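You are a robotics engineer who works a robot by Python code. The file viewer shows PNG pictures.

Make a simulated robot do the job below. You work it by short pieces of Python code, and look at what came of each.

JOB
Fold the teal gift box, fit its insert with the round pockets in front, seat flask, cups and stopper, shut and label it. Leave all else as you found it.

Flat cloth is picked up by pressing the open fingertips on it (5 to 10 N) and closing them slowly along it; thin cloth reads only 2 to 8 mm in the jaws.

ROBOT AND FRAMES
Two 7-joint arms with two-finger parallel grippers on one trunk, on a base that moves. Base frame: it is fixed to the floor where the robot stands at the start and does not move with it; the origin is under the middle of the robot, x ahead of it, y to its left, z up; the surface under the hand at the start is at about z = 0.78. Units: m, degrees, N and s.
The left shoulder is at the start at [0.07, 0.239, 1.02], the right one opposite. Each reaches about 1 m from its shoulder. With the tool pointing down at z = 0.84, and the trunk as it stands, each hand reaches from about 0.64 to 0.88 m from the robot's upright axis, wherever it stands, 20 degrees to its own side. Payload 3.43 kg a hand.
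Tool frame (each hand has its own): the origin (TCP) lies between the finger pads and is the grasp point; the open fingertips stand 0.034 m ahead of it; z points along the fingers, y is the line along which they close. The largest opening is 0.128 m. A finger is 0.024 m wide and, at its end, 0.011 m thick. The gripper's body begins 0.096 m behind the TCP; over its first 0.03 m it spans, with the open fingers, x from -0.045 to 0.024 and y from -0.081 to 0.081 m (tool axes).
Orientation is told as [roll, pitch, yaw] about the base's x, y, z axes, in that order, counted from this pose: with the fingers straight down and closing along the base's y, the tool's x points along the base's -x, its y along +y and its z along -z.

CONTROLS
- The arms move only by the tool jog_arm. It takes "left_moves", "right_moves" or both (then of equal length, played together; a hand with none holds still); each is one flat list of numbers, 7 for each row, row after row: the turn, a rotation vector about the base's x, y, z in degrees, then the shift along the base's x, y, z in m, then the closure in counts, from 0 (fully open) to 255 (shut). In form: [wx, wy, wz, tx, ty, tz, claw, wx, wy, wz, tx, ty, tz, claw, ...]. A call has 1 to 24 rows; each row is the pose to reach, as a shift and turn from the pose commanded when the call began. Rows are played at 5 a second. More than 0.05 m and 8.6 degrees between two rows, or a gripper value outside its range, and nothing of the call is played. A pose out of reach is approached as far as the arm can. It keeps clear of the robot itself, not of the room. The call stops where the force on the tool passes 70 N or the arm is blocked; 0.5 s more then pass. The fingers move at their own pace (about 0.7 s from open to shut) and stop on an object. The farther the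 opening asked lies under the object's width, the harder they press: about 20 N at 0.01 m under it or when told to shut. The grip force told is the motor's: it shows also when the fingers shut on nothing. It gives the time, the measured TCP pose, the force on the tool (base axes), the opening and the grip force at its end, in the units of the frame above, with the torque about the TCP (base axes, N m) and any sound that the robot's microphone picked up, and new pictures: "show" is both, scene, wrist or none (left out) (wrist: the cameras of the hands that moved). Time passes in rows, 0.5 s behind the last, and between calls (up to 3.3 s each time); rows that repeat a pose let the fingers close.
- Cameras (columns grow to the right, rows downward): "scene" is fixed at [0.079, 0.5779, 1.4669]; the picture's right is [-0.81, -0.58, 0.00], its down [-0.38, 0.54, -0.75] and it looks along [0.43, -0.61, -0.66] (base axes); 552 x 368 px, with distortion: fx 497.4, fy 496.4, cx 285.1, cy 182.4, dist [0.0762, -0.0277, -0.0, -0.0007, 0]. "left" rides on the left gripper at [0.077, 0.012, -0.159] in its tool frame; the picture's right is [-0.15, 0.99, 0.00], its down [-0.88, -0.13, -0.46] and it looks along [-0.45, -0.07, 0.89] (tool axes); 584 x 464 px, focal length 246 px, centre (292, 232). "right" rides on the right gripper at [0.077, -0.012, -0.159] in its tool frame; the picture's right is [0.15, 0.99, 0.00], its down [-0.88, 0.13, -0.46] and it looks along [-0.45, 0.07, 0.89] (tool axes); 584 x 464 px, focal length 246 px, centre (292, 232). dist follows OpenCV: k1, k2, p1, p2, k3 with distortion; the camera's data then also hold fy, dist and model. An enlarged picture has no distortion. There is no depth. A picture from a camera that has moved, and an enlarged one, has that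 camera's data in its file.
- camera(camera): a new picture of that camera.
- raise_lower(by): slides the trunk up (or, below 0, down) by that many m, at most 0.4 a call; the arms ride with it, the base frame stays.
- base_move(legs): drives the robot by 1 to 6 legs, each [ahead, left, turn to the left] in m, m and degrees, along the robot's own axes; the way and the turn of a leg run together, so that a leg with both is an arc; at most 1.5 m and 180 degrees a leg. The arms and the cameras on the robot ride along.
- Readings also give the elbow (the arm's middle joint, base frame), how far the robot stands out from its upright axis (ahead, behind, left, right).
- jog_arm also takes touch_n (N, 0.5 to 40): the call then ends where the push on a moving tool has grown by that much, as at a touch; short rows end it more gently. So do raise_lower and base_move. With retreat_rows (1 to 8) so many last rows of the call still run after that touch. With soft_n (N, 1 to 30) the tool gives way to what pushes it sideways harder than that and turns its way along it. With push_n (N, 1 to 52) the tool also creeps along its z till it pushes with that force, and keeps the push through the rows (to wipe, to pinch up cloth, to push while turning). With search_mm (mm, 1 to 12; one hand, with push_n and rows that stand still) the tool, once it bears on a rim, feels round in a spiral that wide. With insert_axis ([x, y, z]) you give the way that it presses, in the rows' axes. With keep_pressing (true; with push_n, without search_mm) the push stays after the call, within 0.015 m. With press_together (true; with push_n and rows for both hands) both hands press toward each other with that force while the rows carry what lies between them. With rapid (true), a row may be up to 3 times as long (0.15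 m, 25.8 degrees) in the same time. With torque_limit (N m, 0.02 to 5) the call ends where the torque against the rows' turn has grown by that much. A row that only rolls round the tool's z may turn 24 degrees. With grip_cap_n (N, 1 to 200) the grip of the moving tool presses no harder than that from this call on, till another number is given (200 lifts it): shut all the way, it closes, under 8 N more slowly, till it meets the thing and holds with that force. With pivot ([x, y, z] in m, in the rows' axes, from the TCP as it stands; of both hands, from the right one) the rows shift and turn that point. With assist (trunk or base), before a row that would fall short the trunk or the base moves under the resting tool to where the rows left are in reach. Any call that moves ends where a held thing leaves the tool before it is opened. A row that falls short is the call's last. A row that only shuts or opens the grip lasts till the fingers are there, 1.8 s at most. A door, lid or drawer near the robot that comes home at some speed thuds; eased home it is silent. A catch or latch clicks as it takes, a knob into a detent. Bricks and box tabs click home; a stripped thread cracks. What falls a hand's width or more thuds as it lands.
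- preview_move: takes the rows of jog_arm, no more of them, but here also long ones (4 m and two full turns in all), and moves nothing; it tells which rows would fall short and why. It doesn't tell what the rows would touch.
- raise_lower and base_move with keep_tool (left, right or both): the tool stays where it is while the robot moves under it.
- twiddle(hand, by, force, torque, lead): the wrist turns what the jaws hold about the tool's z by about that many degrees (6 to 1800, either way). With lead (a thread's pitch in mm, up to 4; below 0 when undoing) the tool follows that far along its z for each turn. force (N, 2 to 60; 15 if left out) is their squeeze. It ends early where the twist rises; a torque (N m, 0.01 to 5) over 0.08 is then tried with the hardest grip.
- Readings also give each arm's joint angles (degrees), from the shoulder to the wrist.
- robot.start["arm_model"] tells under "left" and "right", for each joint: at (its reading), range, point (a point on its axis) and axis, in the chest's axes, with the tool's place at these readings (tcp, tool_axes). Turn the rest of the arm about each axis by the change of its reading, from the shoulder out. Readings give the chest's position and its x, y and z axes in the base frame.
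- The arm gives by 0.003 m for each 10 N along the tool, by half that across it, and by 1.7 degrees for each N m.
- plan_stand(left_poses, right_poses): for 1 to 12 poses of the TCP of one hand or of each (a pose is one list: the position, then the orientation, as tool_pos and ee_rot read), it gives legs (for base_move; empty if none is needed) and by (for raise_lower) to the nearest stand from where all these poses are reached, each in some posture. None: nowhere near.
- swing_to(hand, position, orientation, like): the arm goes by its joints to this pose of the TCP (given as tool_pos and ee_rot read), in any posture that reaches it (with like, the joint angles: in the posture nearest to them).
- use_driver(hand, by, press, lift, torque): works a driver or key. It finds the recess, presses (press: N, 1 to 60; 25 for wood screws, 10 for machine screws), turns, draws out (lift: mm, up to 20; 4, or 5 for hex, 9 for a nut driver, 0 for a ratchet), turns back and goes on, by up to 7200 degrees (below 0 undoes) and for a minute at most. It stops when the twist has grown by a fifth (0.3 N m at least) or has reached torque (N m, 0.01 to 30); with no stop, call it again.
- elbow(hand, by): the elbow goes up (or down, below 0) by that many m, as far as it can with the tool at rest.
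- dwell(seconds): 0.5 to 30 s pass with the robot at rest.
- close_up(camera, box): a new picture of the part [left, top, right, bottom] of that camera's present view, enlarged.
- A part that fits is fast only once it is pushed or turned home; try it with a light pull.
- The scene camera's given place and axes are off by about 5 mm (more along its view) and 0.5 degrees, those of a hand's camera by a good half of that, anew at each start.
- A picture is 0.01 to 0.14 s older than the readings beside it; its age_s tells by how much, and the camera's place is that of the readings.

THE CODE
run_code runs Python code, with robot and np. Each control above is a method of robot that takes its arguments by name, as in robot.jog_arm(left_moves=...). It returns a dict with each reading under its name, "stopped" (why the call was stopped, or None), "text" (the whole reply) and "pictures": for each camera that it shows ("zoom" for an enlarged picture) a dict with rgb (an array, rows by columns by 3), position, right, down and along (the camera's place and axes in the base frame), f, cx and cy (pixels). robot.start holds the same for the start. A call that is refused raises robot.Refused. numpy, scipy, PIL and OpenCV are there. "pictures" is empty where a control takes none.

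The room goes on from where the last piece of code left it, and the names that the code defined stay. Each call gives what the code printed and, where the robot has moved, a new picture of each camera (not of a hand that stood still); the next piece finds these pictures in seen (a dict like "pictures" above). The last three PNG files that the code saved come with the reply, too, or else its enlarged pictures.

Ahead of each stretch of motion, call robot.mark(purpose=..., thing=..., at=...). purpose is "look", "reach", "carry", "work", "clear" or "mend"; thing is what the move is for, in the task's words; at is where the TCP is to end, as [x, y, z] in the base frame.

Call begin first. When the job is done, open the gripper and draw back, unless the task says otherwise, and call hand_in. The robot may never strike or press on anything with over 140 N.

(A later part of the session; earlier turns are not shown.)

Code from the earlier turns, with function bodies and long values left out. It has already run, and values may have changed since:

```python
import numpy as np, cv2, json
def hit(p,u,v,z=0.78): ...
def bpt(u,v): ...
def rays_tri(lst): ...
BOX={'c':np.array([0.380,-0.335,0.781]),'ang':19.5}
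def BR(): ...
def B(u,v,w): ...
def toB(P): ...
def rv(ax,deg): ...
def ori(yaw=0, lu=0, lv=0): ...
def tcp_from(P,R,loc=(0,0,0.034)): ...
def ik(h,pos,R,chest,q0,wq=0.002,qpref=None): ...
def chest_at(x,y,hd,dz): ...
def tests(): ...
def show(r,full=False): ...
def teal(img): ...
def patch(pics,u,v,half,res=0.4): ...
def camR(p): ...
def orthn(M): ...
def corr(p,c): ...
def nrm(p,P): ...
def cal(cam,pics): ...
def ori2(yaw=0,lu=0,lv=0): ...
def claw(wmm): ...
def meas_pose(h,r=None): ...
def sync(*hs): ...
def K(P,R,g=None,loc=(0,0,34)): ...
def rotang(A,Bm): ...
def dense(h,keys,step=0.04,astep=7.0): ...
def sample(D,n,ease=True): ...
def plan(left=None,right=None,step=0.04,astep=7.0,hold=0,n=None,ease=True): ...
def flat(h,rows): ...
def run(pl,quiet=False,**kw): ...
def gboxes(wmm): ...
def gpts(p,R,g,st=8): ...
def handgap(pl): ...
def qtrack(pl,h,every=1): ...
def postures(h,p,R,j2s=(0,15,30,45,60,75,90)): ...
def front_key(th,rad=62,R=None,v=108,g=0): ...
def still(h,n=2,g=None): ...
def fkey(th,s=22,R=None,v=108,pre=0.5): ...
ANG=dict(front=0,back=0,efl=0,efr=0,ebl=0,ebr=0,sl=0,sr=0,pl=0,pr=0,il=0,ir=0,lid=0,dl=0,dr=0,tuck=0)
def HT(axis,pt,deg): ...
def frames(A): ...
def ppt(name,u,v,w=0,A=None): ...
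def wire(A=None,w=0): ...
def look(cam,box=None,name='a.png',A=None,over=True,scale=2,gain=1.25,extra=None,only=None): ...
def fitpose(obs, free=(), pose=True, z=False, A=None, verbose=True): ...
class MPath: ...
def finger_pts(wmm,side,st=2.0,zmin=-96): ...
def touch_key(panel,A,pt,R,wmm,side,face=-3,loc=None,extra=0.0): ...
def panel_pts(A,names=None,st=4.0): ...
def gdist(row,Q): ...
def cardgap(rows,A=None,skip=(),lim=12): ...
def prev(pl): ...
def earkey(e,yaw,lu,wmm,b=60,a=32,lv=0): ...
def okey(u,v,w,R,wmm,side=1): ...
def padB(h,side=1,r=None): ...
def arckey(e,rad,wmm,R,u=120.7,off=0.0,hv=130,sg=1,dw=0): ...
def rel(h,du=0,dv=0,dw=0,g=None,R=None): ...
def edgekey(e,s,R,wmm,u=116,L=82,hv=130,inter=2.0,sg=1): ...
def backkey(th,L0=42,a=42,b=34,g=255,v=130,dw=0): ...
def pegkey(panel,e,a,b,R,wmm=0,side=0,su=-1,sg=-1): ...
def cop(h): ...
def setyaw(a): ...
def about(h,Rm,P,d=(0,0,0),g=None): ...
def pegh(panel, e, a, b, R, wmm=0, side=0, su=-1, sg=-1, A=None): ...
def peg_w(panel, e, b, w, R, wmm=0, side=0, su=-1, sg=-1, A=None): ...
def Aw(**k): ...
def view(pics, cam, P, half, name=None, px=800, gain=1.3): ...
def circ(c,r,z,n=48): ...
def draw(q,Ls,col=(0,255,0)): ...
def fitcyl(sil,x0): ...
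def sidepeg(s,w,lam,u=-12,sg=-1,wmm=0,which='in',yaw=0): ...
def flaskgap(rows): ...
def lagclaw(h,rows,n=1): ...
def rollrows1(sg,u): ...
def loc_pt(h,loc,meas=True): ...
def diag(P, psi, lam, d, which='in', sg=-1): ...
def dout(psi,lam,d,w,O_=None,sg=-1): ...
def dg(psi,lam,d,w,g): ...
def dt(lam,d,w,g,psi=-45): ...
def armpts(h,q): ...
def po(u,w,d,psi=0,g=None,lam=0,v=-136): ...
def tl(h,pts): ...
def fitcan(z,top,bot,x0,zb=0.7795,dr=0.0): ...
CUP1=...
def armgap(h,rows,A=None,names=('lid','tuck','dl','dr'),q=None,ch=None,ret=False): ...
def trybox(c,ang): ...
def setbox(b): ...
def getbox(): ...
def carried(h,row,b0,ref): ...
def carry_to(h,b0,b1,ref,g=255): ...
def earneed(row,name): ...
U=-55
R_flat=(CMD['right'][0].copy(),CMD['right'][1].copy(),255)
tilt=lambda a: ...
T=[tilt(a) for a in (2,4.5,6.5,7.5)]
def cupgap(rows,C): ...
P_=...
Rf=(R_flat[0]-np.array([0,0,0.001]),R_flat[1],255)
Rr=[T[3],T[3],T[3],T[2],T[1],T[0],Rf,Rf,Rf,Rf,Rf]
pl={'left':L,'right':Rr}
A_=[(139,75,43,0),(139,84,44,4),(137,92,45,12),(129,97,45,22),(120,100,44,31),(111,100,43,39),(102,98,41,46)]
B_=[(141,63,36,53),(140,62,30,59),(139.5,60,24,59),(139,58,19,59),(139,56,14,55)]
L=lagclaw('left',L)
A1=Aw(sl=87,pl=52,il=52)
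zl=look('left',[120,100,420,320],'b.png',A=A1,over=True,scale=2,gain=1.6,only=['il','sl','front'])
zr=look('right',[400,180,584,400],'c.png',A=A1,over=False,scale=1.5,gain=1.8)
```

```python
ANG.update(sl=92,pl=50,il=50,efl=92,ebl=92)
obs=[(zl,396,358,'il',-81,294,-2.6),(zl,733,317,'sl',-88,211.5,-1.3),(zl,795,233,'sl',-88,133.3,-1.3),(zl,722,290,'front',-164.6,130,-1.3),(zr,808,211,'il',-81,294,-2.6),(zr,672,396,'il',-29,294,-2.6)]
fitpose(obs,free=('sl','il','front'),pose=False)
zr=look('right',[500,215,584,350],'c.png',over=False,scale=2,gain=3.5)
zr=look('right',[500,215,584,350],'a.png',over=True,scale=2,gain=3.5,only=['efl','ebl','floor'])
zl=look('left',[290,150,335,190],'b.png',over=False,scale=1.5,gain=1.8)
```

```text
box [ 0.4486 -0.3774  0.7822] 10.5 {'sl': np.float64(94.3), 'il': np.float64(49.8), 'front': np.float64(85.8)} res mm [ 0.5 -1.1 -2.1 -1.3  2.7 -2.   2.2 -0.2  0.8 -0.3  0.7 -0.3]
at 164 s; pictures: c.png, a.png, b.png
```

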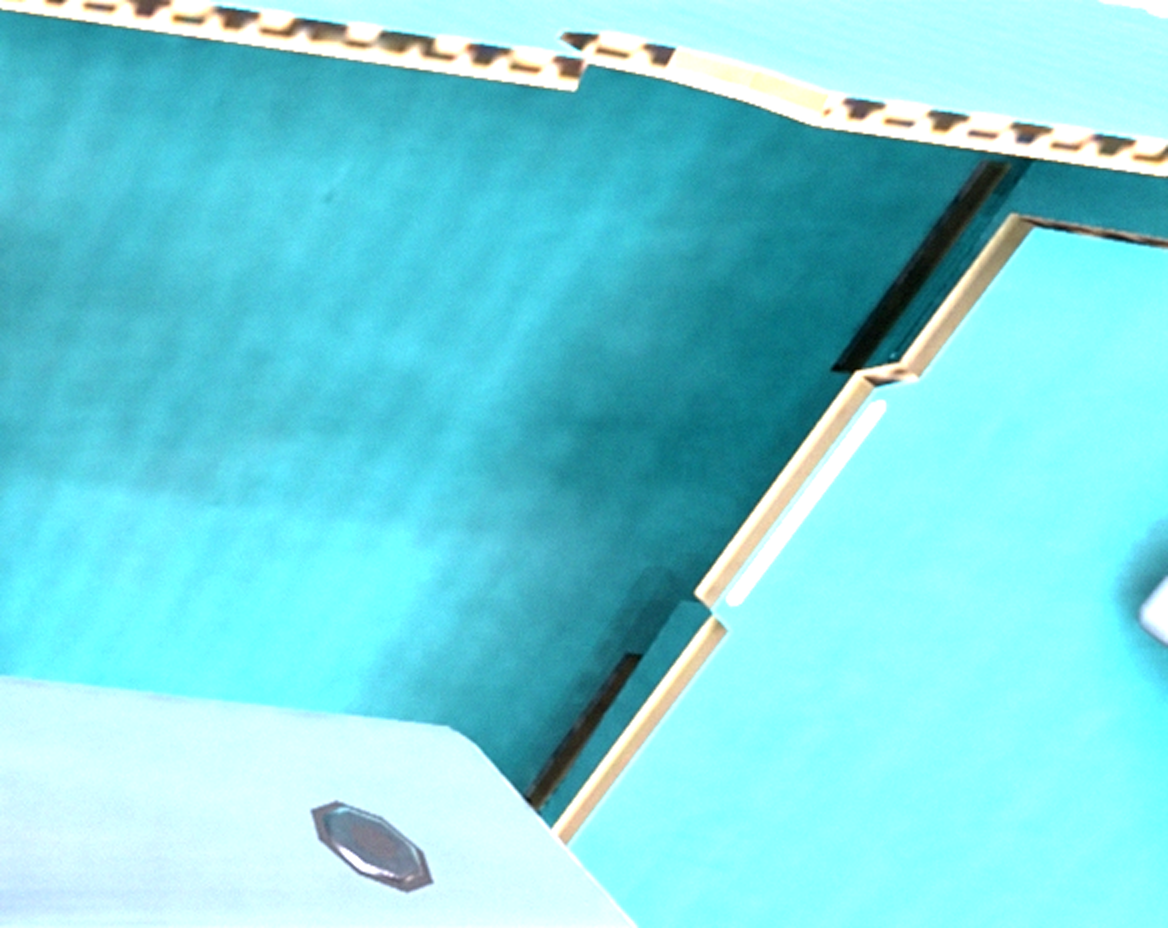

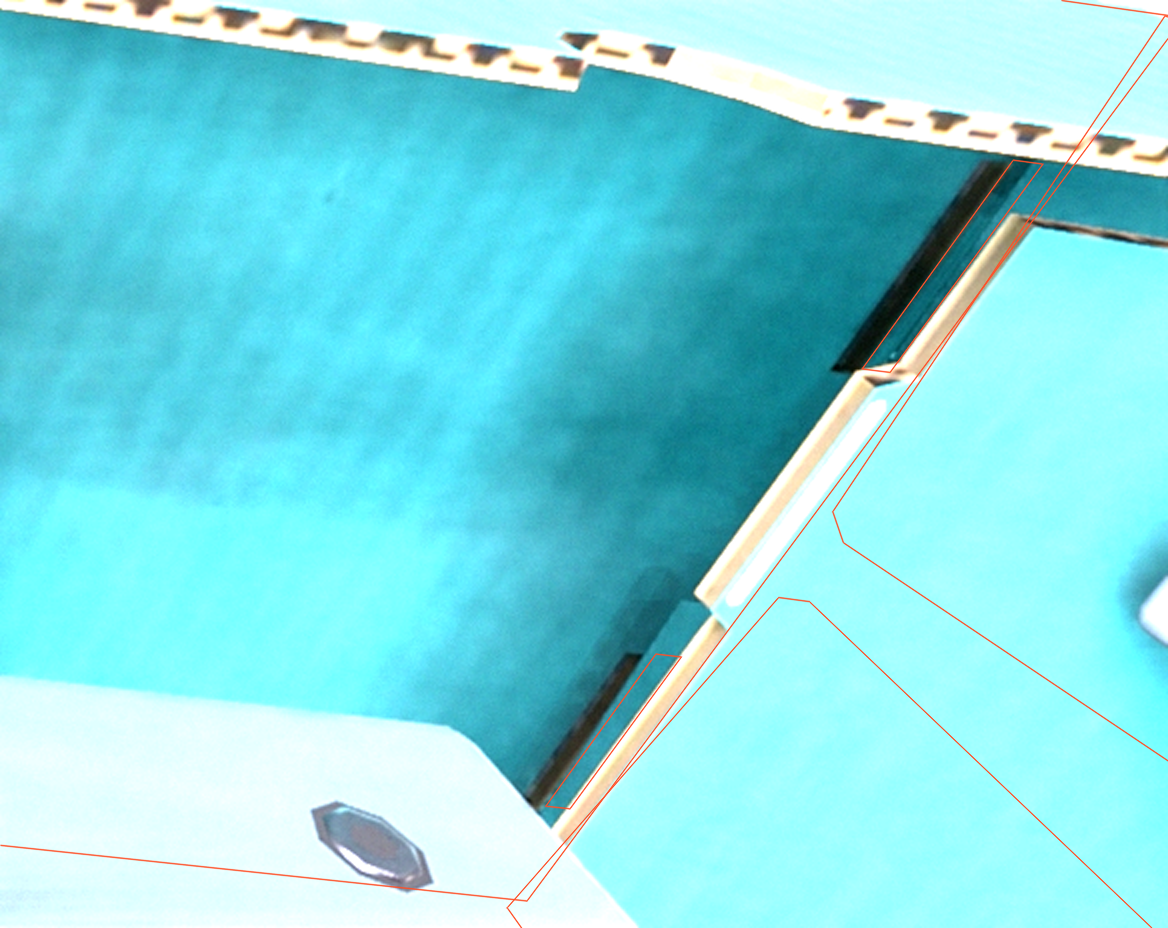

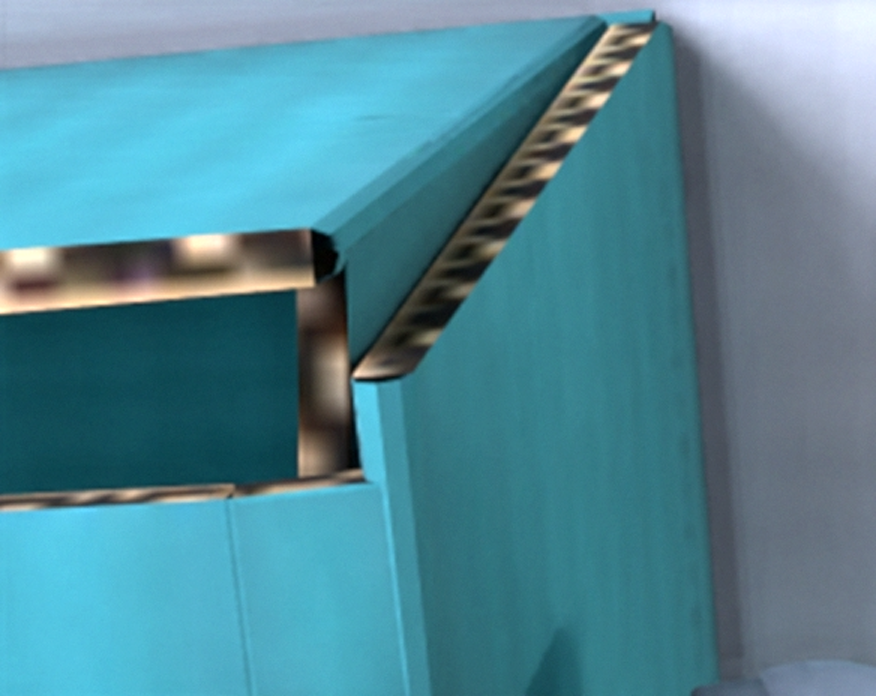

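```python
B2=[(139,54,12,55),(139,51,9,52),(138.5,47,7,49),(138.5,43,5,45)]
L=[sidepeg(s,w,l,u=U,sg=1,wmm=d,which='out') for s,w,l,d in B2]
r=run({'left':L},touch_n=18)
print(padB('left',1),padB('left',-1))
zl=look('left',[200,130,380,280],'a.png',over=False,scale=1.5,gain=1.6)
zr=look('right',[500,215,584,350],'c.png',over=False,scale=1.5,gain=3.0)
```

```text
t 165.0 stopped: None
  left tcp [0.374, -0.2699, 0.8618] rot [-5.2, -0.2, 10.4] tipB [-53.7 116.2  45.7] F_B [-0.4 -2.2  2.7] w 0.0452 g 1.0 q [85, 16, -113, 112, -106, 64, -78]
  right tcp [0.414, -0.5182, 0.8318] rot [-0.3, 0.1, 9.9] tipB [ -59.8 -132.3   15.6] F_B [ 0.6 -1.8  5.2] w 0.0089 g 20.2 q [54, 51, -77, 120, -117, 87, -115]
  > left joints allow a turn about the tool's z of: [100.0, -270.0]
[-53.63636024 138.7320047   43.68087451] [-53.73136852  93.71812787  47.77744218]
at 165 s; pictures: scene, left, a.png, c.png
```

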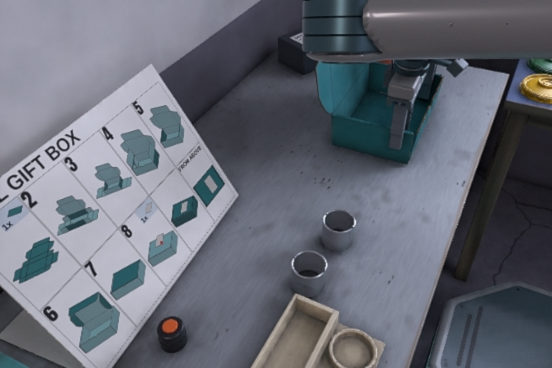

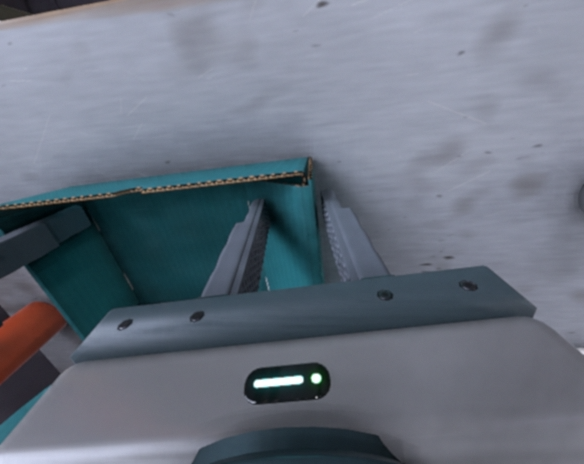

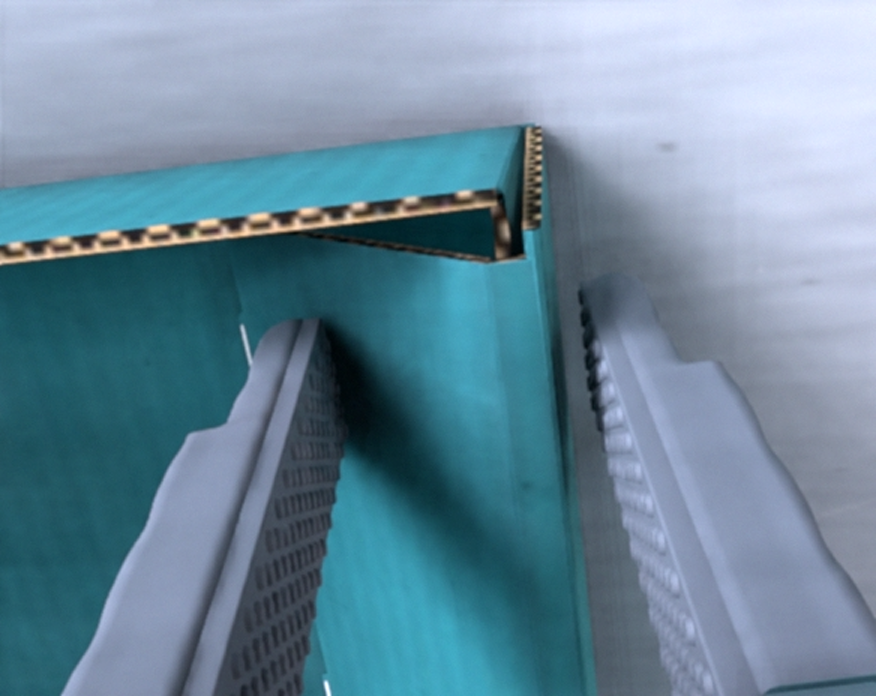

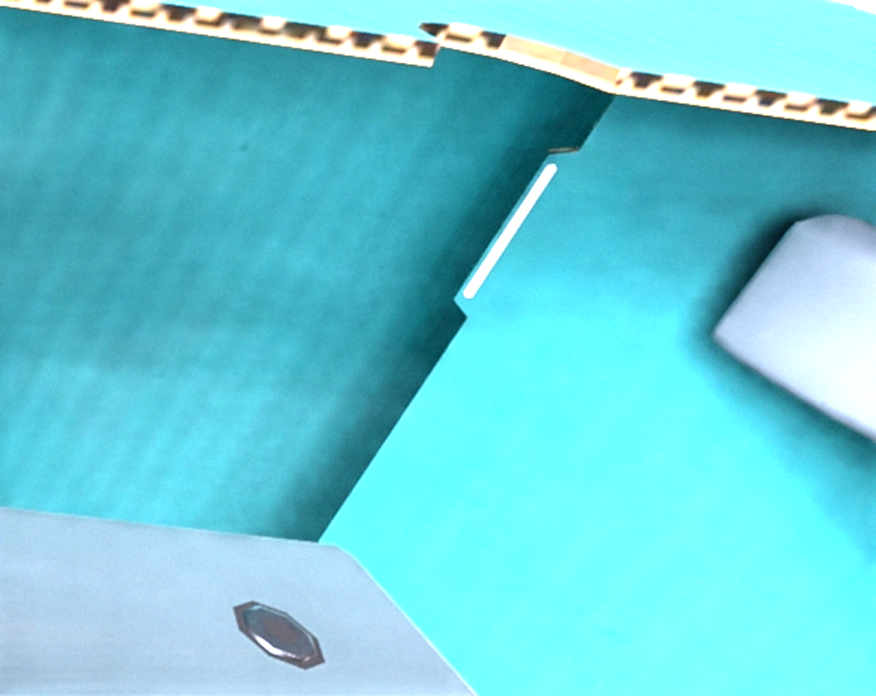

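```python
z2=look('left',[290,145,335,185],'b.png',over=False,scale=1.5,gain=1.8)
zs=look('scene',[320,70,450,175],'a.png',over=True,scale=2,gain=1.6,only=['floor','sl','front'])
for nm,(x,y),w in (('bottom',(534,127),-1.3),('top',(533,228),76.9)):
    print(nm,toB(hit(zl,x/1.5,y/1.5,BOX['c'][2]+w/1000)).round(1))
```

```text
bottom [-85.7 131.6  -1.3]
top [-87.3 133.2  76.9]
at 165 s; pictures: b.png, a.png
```

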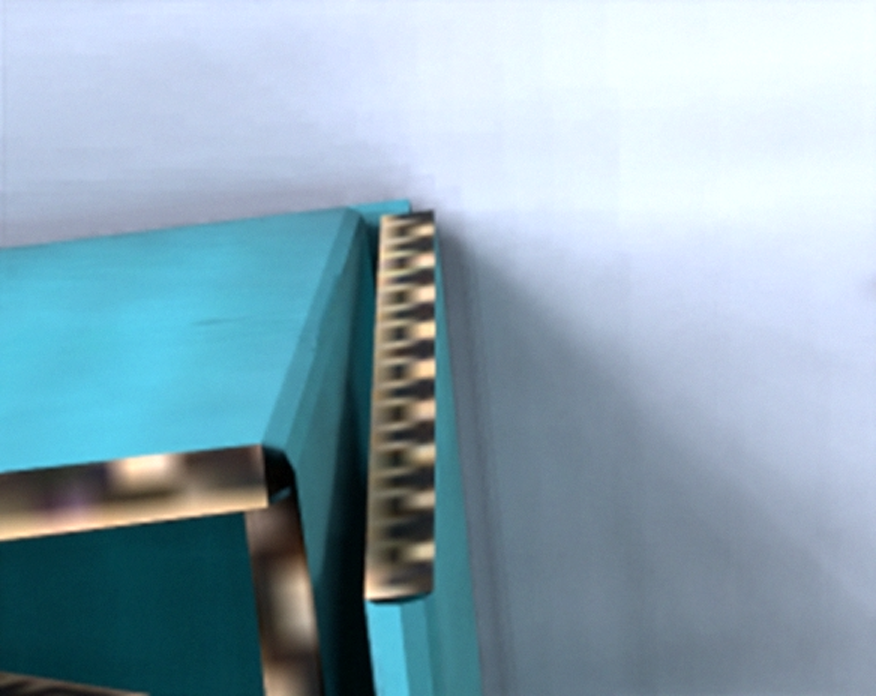

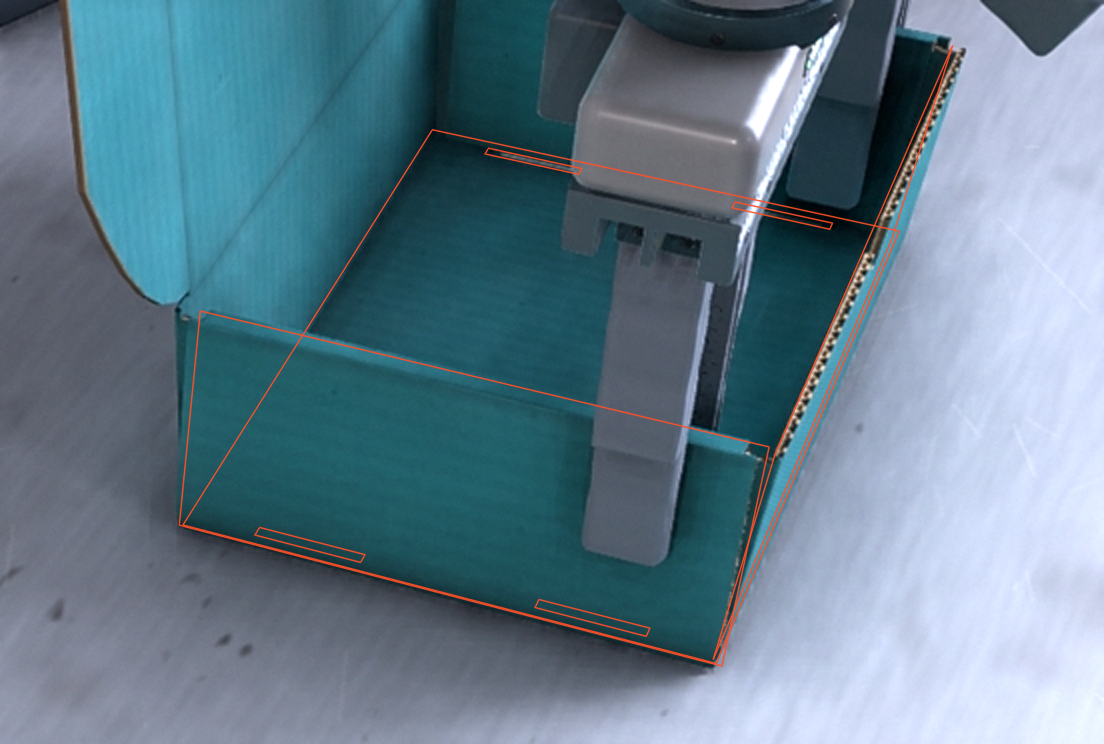

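```python
B3=[(137,37,3,39,39),(135.5,30,1.5,32,32),(134.5,24,0,25,25),(134,20,0,19,19),(133.5,18,0,14,14),(133.5,17,0,10,10),(133.5,17,0,9.5,6)]
L=[(*sidepeg(s,w,l,u=U,sg=1,wmm=d,which='out')[:2],claw(g)) for s,w,l,d,g in B3]
L=lagclaw('left',L)
r=run({'left':L})
print(padB('left',1),padB('left',-1),r['left_wrist_torque'],r['right_wrist_torque'])
zl=look('left',[270,165,330,230],'a.png',over=False,scale=1.5,gain=1.7)
zr=look('right',[500,215,584,350],'c.png',over=False,scale=1.5,gain=3.0)
```

```text
t 166.7 stopped: None
  left tcp [0.3731, -0.2654, 0.84] rot [-1.2, -0.3, 10.3] tipB [-53.7 123.2  23.8] F_B [ 1.6 -6.4 21.2] w 0.0212 g 18.8 q [84, 13, -115, 109, -106, 66, -78]
  right tcp [0.414, -0.5179, 0.8318] rot [-0.1, -0.1, 10.0] tipB [ -59.6 -131.9   15.6] F_B [0.3 0.  5.1] w 0.0089 g 20.1 q [54, 51, -77, 119, -117, 87, -115]
  > left joints allow a turn about the tool's z of: [100.0, -270.0]
[-53.64706065 133.78038033  23.57495773] [-53.72438056 112.58517075  24.01893094] [-0.51, -0.13, -0.17] [0.06, 0.04, 0.01]
at 167 s; pictures: scene, left, a.png, c.png
```

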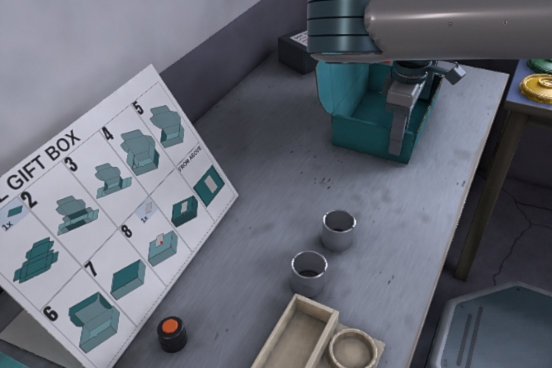

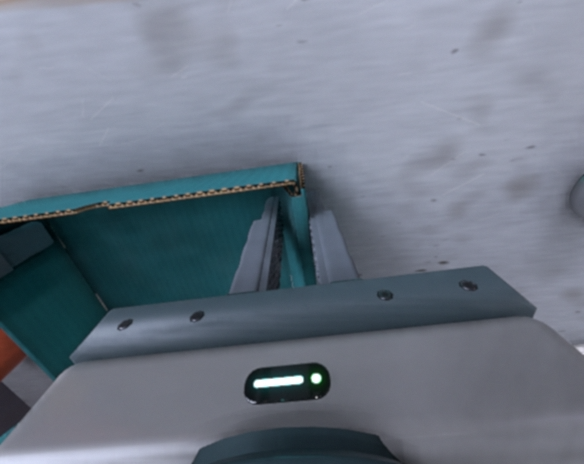

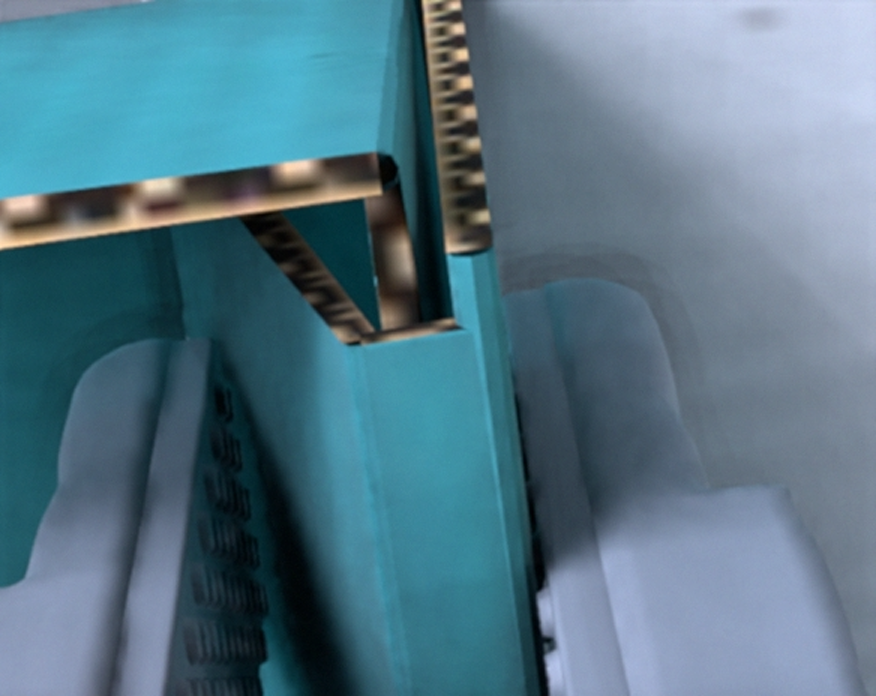

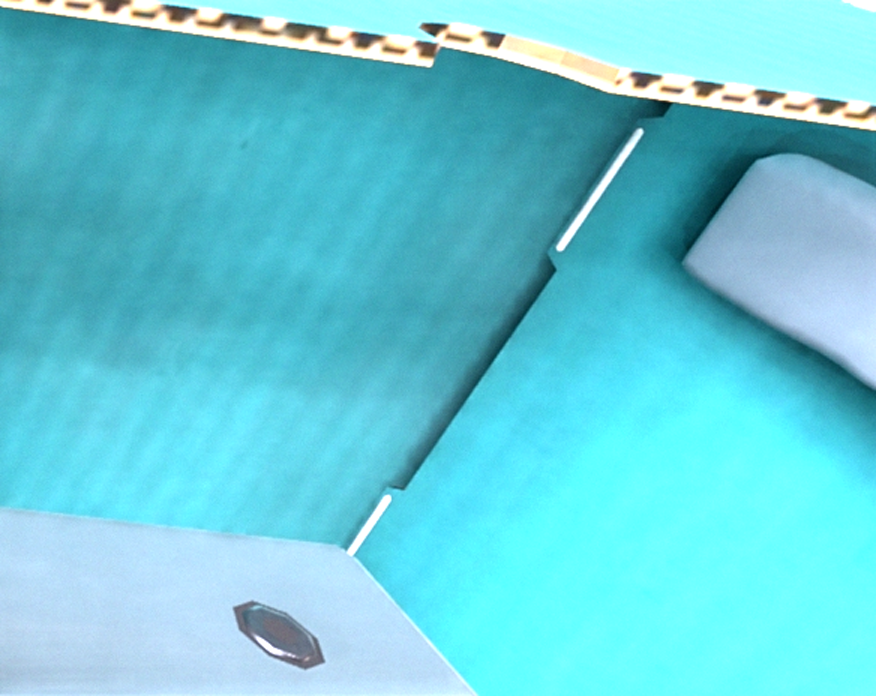

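```python
B3=[(133.5,21,0,19,6),(133.5,24.5,0,17,6),(133.5,26,0,13,6),(133.5,26,0,10,6),(133.5,26,0,10,6)]
L=[(*sidepeg(s,w,l,u=U,sg=1,wmm=d,which='out')[:2],claw(g)) for s,w,l,d,g in B3]
r=run({'left':L})
print(padB('left',1),padB('left',-1),r['left_wrist_torque'],r['right_wrist_torque'])
zl=look('left',[270,165,330,230],'a.png',over=False,scale=1.5,gain=1.7)
zr=look('right',[500,215,584,350],'c.png',over=False,scale=1.5,gain=3.0)
```

```text
t 168.5 stopped: None
  left tcp [0.372, -0.2613, 0.8413] rot [-0.3, 0.0, 10.3] tipB [-54.2 127.9  25.1] F_B [-0.3 -2.3  1.8] w 0.0141 g 13.8 q [84, 13, -115, 109, -105, 67, -78]
  right tcp [0.4136, -0.5154, 0.8306] rot [0.0, -0.2, 10.0] tipB [ -59.5 -129.3   14.4] F_B [-1.6  3.1  3.6] w 0.0089 g 20.4 q [54, 51, -77, 120, -118, 87, -115]
  > left joints allow a turn about the tool's z of: [90.0, -270.0]
[-54.17108226 134.99910082  25.05257413] [-54.22097145 120.89938236  25.12640122] [-0.34, -0.1, -0.1] [0.14, -0.42, 0.03]
at 169 s; pictures: scene, left, a.png, c.png
```

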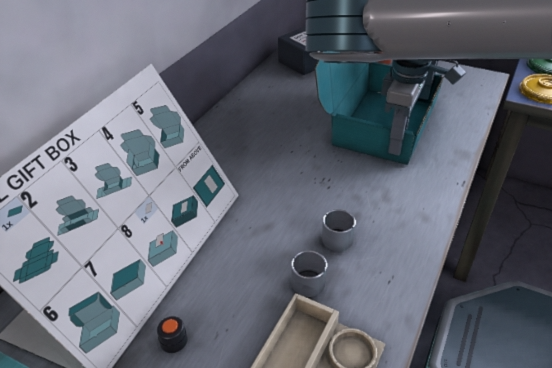

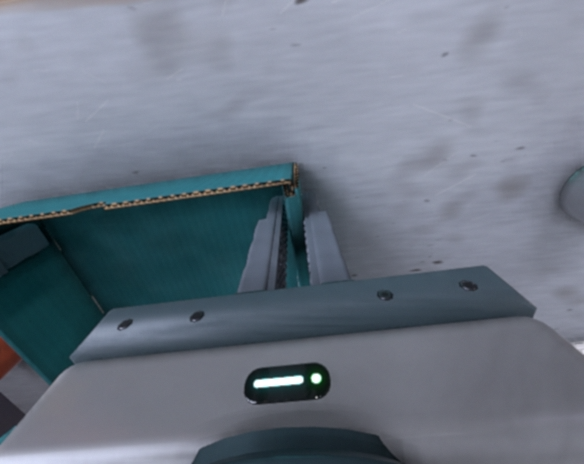

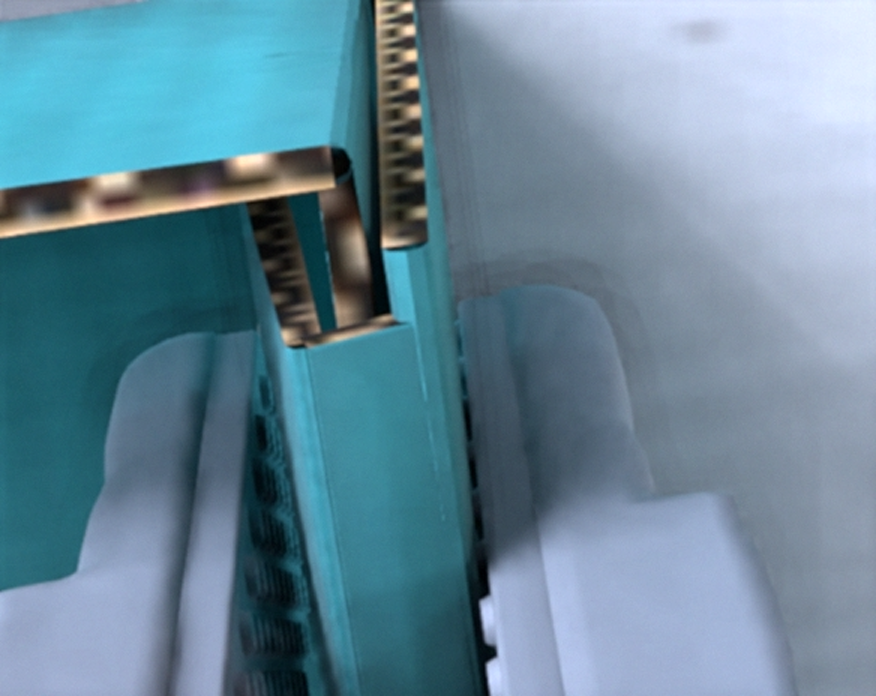

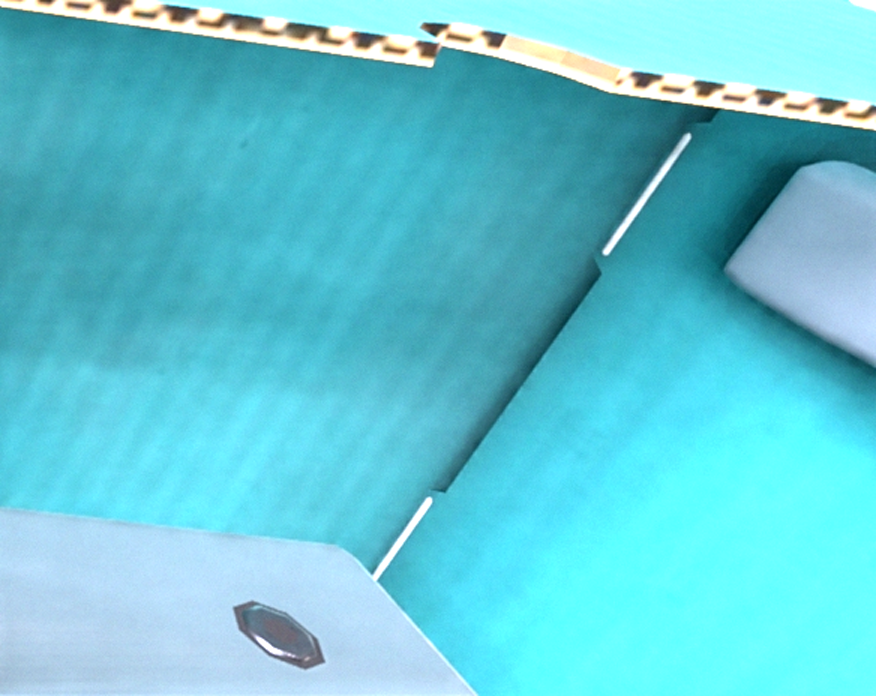

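```python
B3=[(133.5,27,0,11,0),(133.5,28,0,10,0),(133.5,28,0,9,0),(133.5,28,0,9,0)]
L=[(*sidepeg(s,w,l,u=U,sg=1,wmm=d,which='out')[:2],claw(g)) for s,w,l,d,g in B3]
r=run({'left':L})
print(padB('left',1),padB('left',-1),r['left_wrist_torque'],r['right_wrist_torque'])
zl=look('left',[270,165,330,230],'a.png',over=False,scale=1.5,gain=1.7)
zr=look('right',[500,215,584,350],'c.png',over=False,scale=1.5,gain=3.0)
```

```text
t 169.5 stopped: None
  left tcp [0.372, -0.26, 0.8417] rot [0.2, 0.1, 10.5] tipB [-54.  129.5  25.5] F_B [-0.3  0.9 -0.9] w 0.0087 g 20.0 q [85, 13, -115, 109, -104, 68, -78]
  right tcp [0.4141, -0.5168, 0.8313] rot [0.0, -0.2, 10.0] tipB [ -59.3 -130.8   15.1] F_B [ 0.5 -0.2  5.5] w 0.0089 g 20.2 q [54, 52, -77, 120, -118, 87, -115]
  > left joints allow a turn about the tool's z of: [90.0, -270.0]
[-54.01753131 133.8741418   25.50446485] [-54.01799876 125.17419482  25.47409623] [0.03, -0.04, -0.25] [0.11, 0.05, -0.05]
at 170 s; pictures: scene, left, a.png, c.png
```

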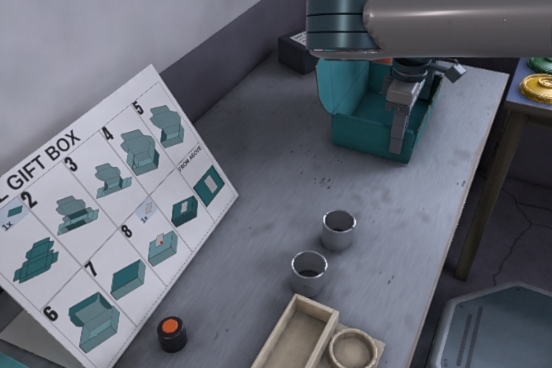

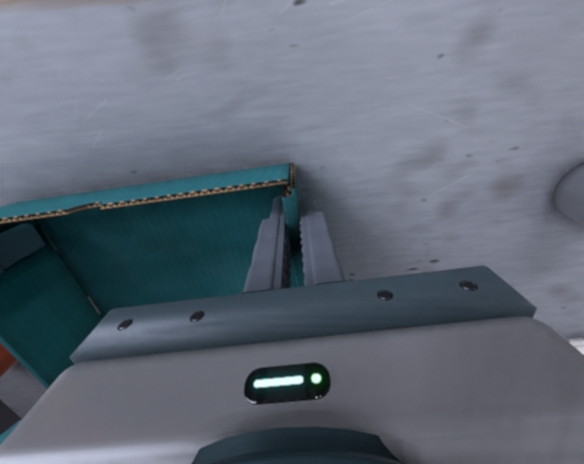

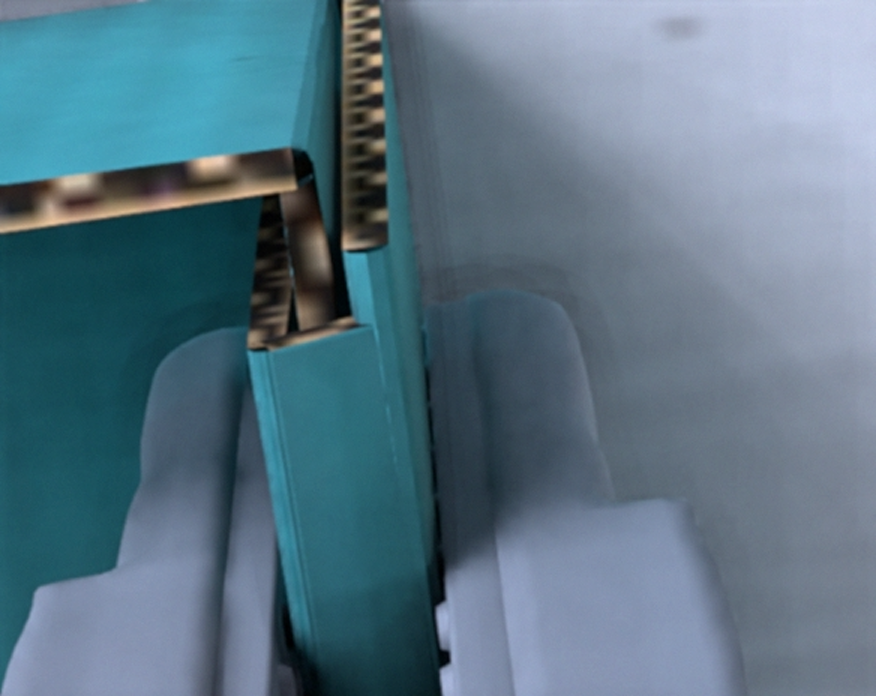

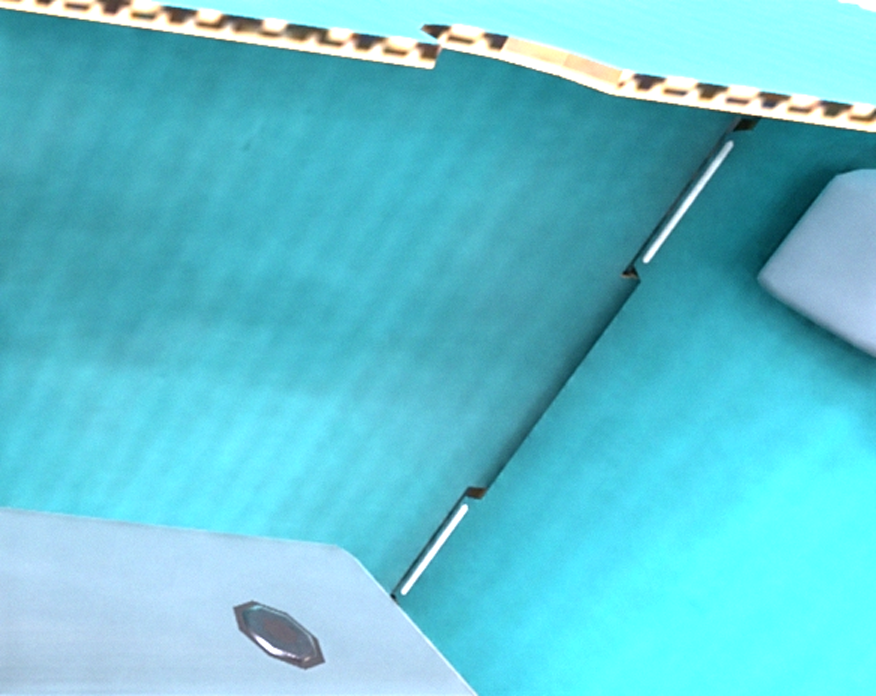

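```python
B3=[(133.8,26,0,9,9),(134.2,24,0,9.5,9),(134.2,22,0,9.5,9),(134.2,20,0,9.5,9),(134.2,20,0,9.5,9)]
L=[(*sidepeg(s,w,l,u=U,sg=1,wmm=d,which='out')[:2],claw(g)) for s,w,l,d,g in B3]
r=run({'left':L})
print(padB('left',1),padB('left',-1),r['left_wrist_torque'],r['right_wrist_torque'])
zl=look('left',[270,165,330,230],'a.png',over=False,scale=1.5,gain=1.7)
zr=look('right',[500,215,584,350],'c.png',over=False,scale=1.5,gain=3.0)
```

```text
t 170.8 stopped: None
  left tcp [0.3722, -0.261, 0.838] rot [-0.2, 0.2, 10.3] tipB [-54.1 128.3  21.8] F_B [-0.   0.5  8.5] w 0.0125 g 6.4 q [84, 13, -115, 109, -105, 67, -78]
  right tcp [0.4141, -0.5179, 0.8311] rot [0.0, -0.2, 10.0] tipB [ -59.5 -131.8   14.9] F_B [-1.6  1.6  4. ] w 0.0089 g 19.8 q [54, 52, -77, 120, -118, 87, -115]
  > left joints allow a turn about the tool's z of: [100.0, -270.0]
[-54.0411256  134.51744223  21.76761945] [-54.08520163 122.01759609  21.81125233] [-0.2, 0.02, -0.09] [0.12, -0.18, -0.04]
at 171 s; pictures: scene, left, a.png, c.png
```

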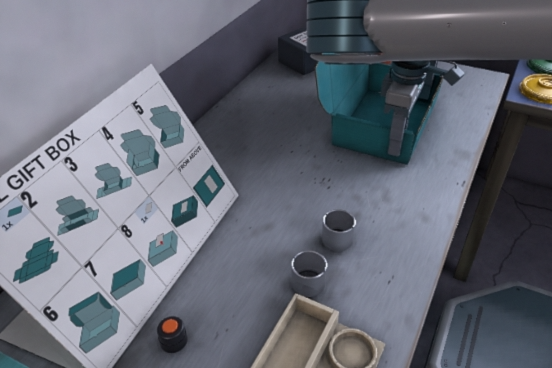

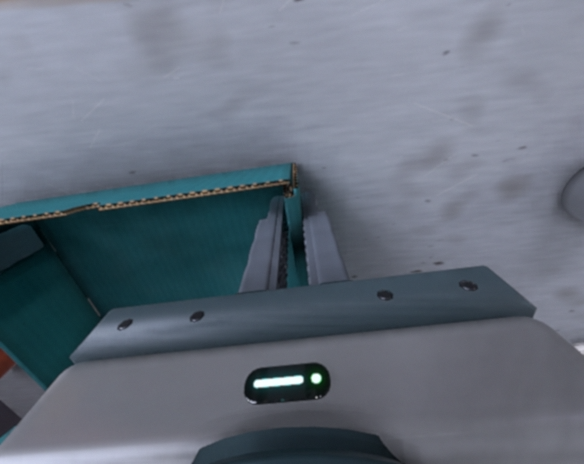

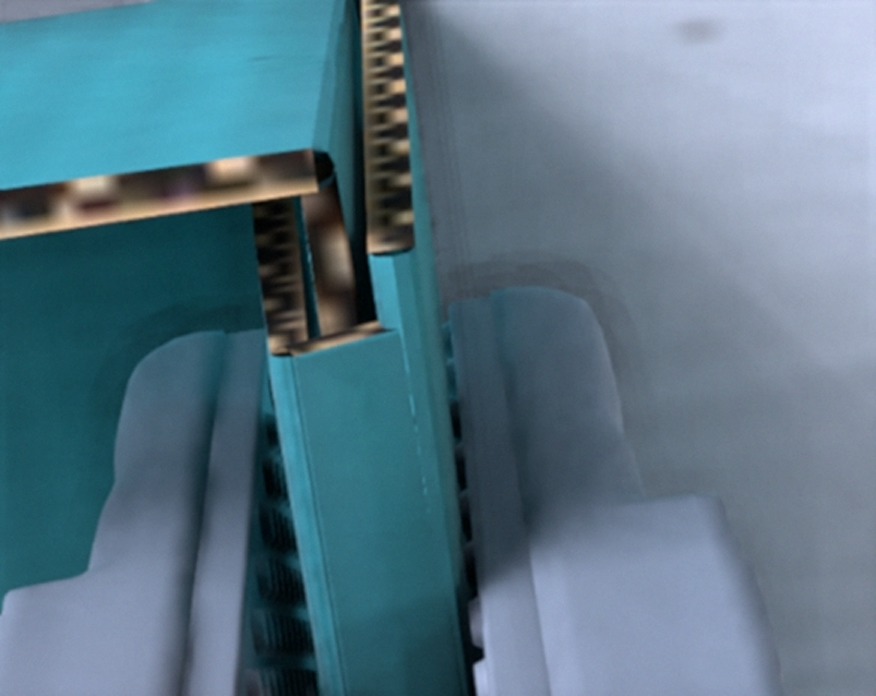

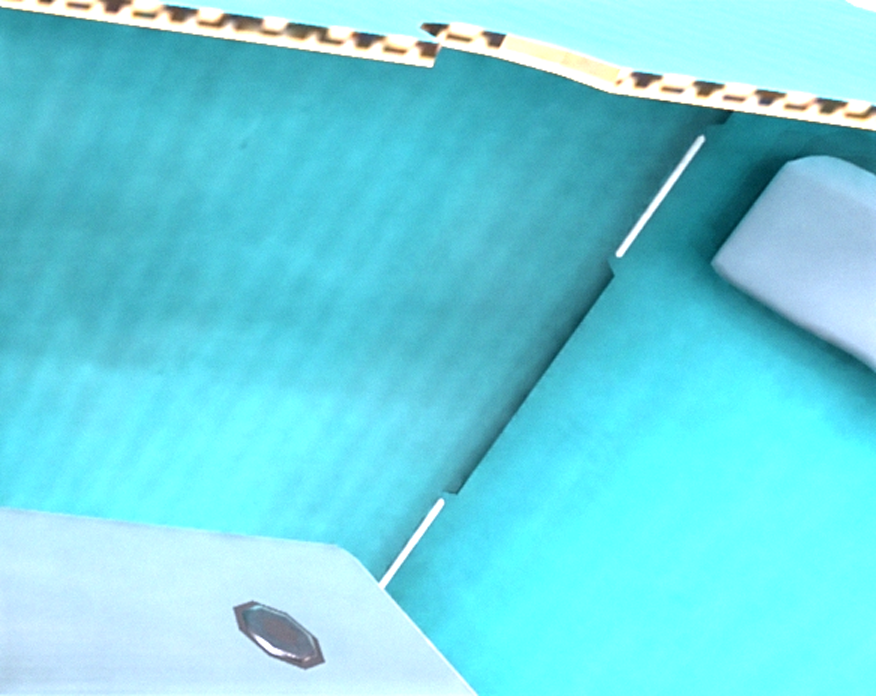

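```python
ANG.update(sl=90,pl=77,il=103,efl=90,ebl=90,front=85.5,back=85)
Rq=ori2(0,0,-40)
pm,Rm=meas_pose('right')
keysR=[(pm+np.array([0,0,0.004]),Rm,claw(22)),(pm+np.array([0,0,0.03]),Rm,claw(22)),K(B(-50,-122,98),ori2(0,0,-3),claw(22)),K(B(5,-10,118),ori2(0,0,-22),255),K(B(42,88,108),ori2(0,0,-38),255,loc=(0,-11,34)),K(B(43,121,90),Rq,255,loc=(0,-11,34))]
pl=plan(right=keysR)
pl['right']=[(pm,Rm,255),(pm,Rm,255),(pm,Rm,claw(22))]+pl['right'];n=len(pl['right'])
pl['right']=[(p,R,g if i<3 else (claw(22) if toB(p)[2]<135 and toB(p)[1]<-100 else 255)) for i,(p,R,g) in enumerate(pl['right'])]
LL=[(*sidepeg(134,w,0,u=U,sg=1,wmm=d,which='out')[:2],255) for w,d in ((24,12),(25.5,10),(25,9),(23,9))]
pl['left']=LL+[LL[-1]]*(n-4)
print(n,handgap(pl),[round(r[2]) for r in pl['right']]);cardgap(pl['right'],skip=('sr','ir','pr','efr'),lim=12);print(armgap('right',pl['right'][::2]))
```

```text
14 [97, 98, 99, 99, 98, 102, 88, 73, 62, 38, 23, 24, 24, 21] [255, 255, 211, 211, 211, 211, 255, 255, 255, 255, 255, 255, 255, 255]
  row 13 {'pl': 11, 'il': 11}
[(141, 25, 0), (141, 25, 0), (147, 22, 0), (136, 24, 0), (103, 30, 0), (69, 36, 0), (45, 42, 0)]
at 171 s; pictures: none, as the robot has not moved
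```

```python
robot.mark(purpose='reach',thing='top of the left side wall of the teal gift box',at=[float(x) for x in pl['right'][-1][0]])
r=run(pl)
print(padB('left',1),padB('left',-1),loc_pt('right',(0,-11,34)))
ex=[np.array([B(-20,v,w),B(70,v,w)]) for v,w in ((134,77.5),(125.2,79.5))]
z2=look('right',[250,160,330,225],'b.png',over=False,scale=1.5,gain=1.7,extra=ex)
z1=look('right',[180,130,280,230],'a.png',over=False,scale=1.5,gain=2.6)
zl=look('left',[270,165,330,230],'c.png',over=False,scale=1,gain=1.7)
```

```text
t 173.8 stopped: stopped in row 13 (left hand): the force on the tool passed its limit at 77 N (the readings are from after the stop); the commanded pose is now the measured one
  left tcp [0.3639, -0.2261, 0.8366] rot [1.4, -0.9, 16.4] tipB [-55.3 165.1  20.4] F_B [-10.   37.7   7.4] w 0.0591 g 18.8 q [85, 17, -117, 112, -107, 68, -72]
  right tcp [0.4862, -0.3996, 0.9393] rot [16.7, -0.8, 11.6] tipB [ 33.1 -18.9 124.5] F_B [  9.1 -37.7   5.1] w 0.0858 g 16.7 q [62, 42, -67, 109, -100, 84, -121]
  > left joints allow a turn about the tool's z of: [100.0, -270.0]
  > right joints allow a turn about the tool's z of: [300.0, -50.0]
  > stops so far: 1, the hardest at 77 N
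  > stopped in row 13 (left hand): the force on the tool passed its limit at 77 N (the readings are from after the stop); the commanded pose is now the measured one
[-58.34413117 194.47884332  21.125246  ] [-52.25114492 135.71149639  19.68148241] [ 33.39506996 -29.42843272 121.36557359]
at 175 s; hardest force stop 77 N; pictures: scene, right, left, b.png, a.png, c.png
```

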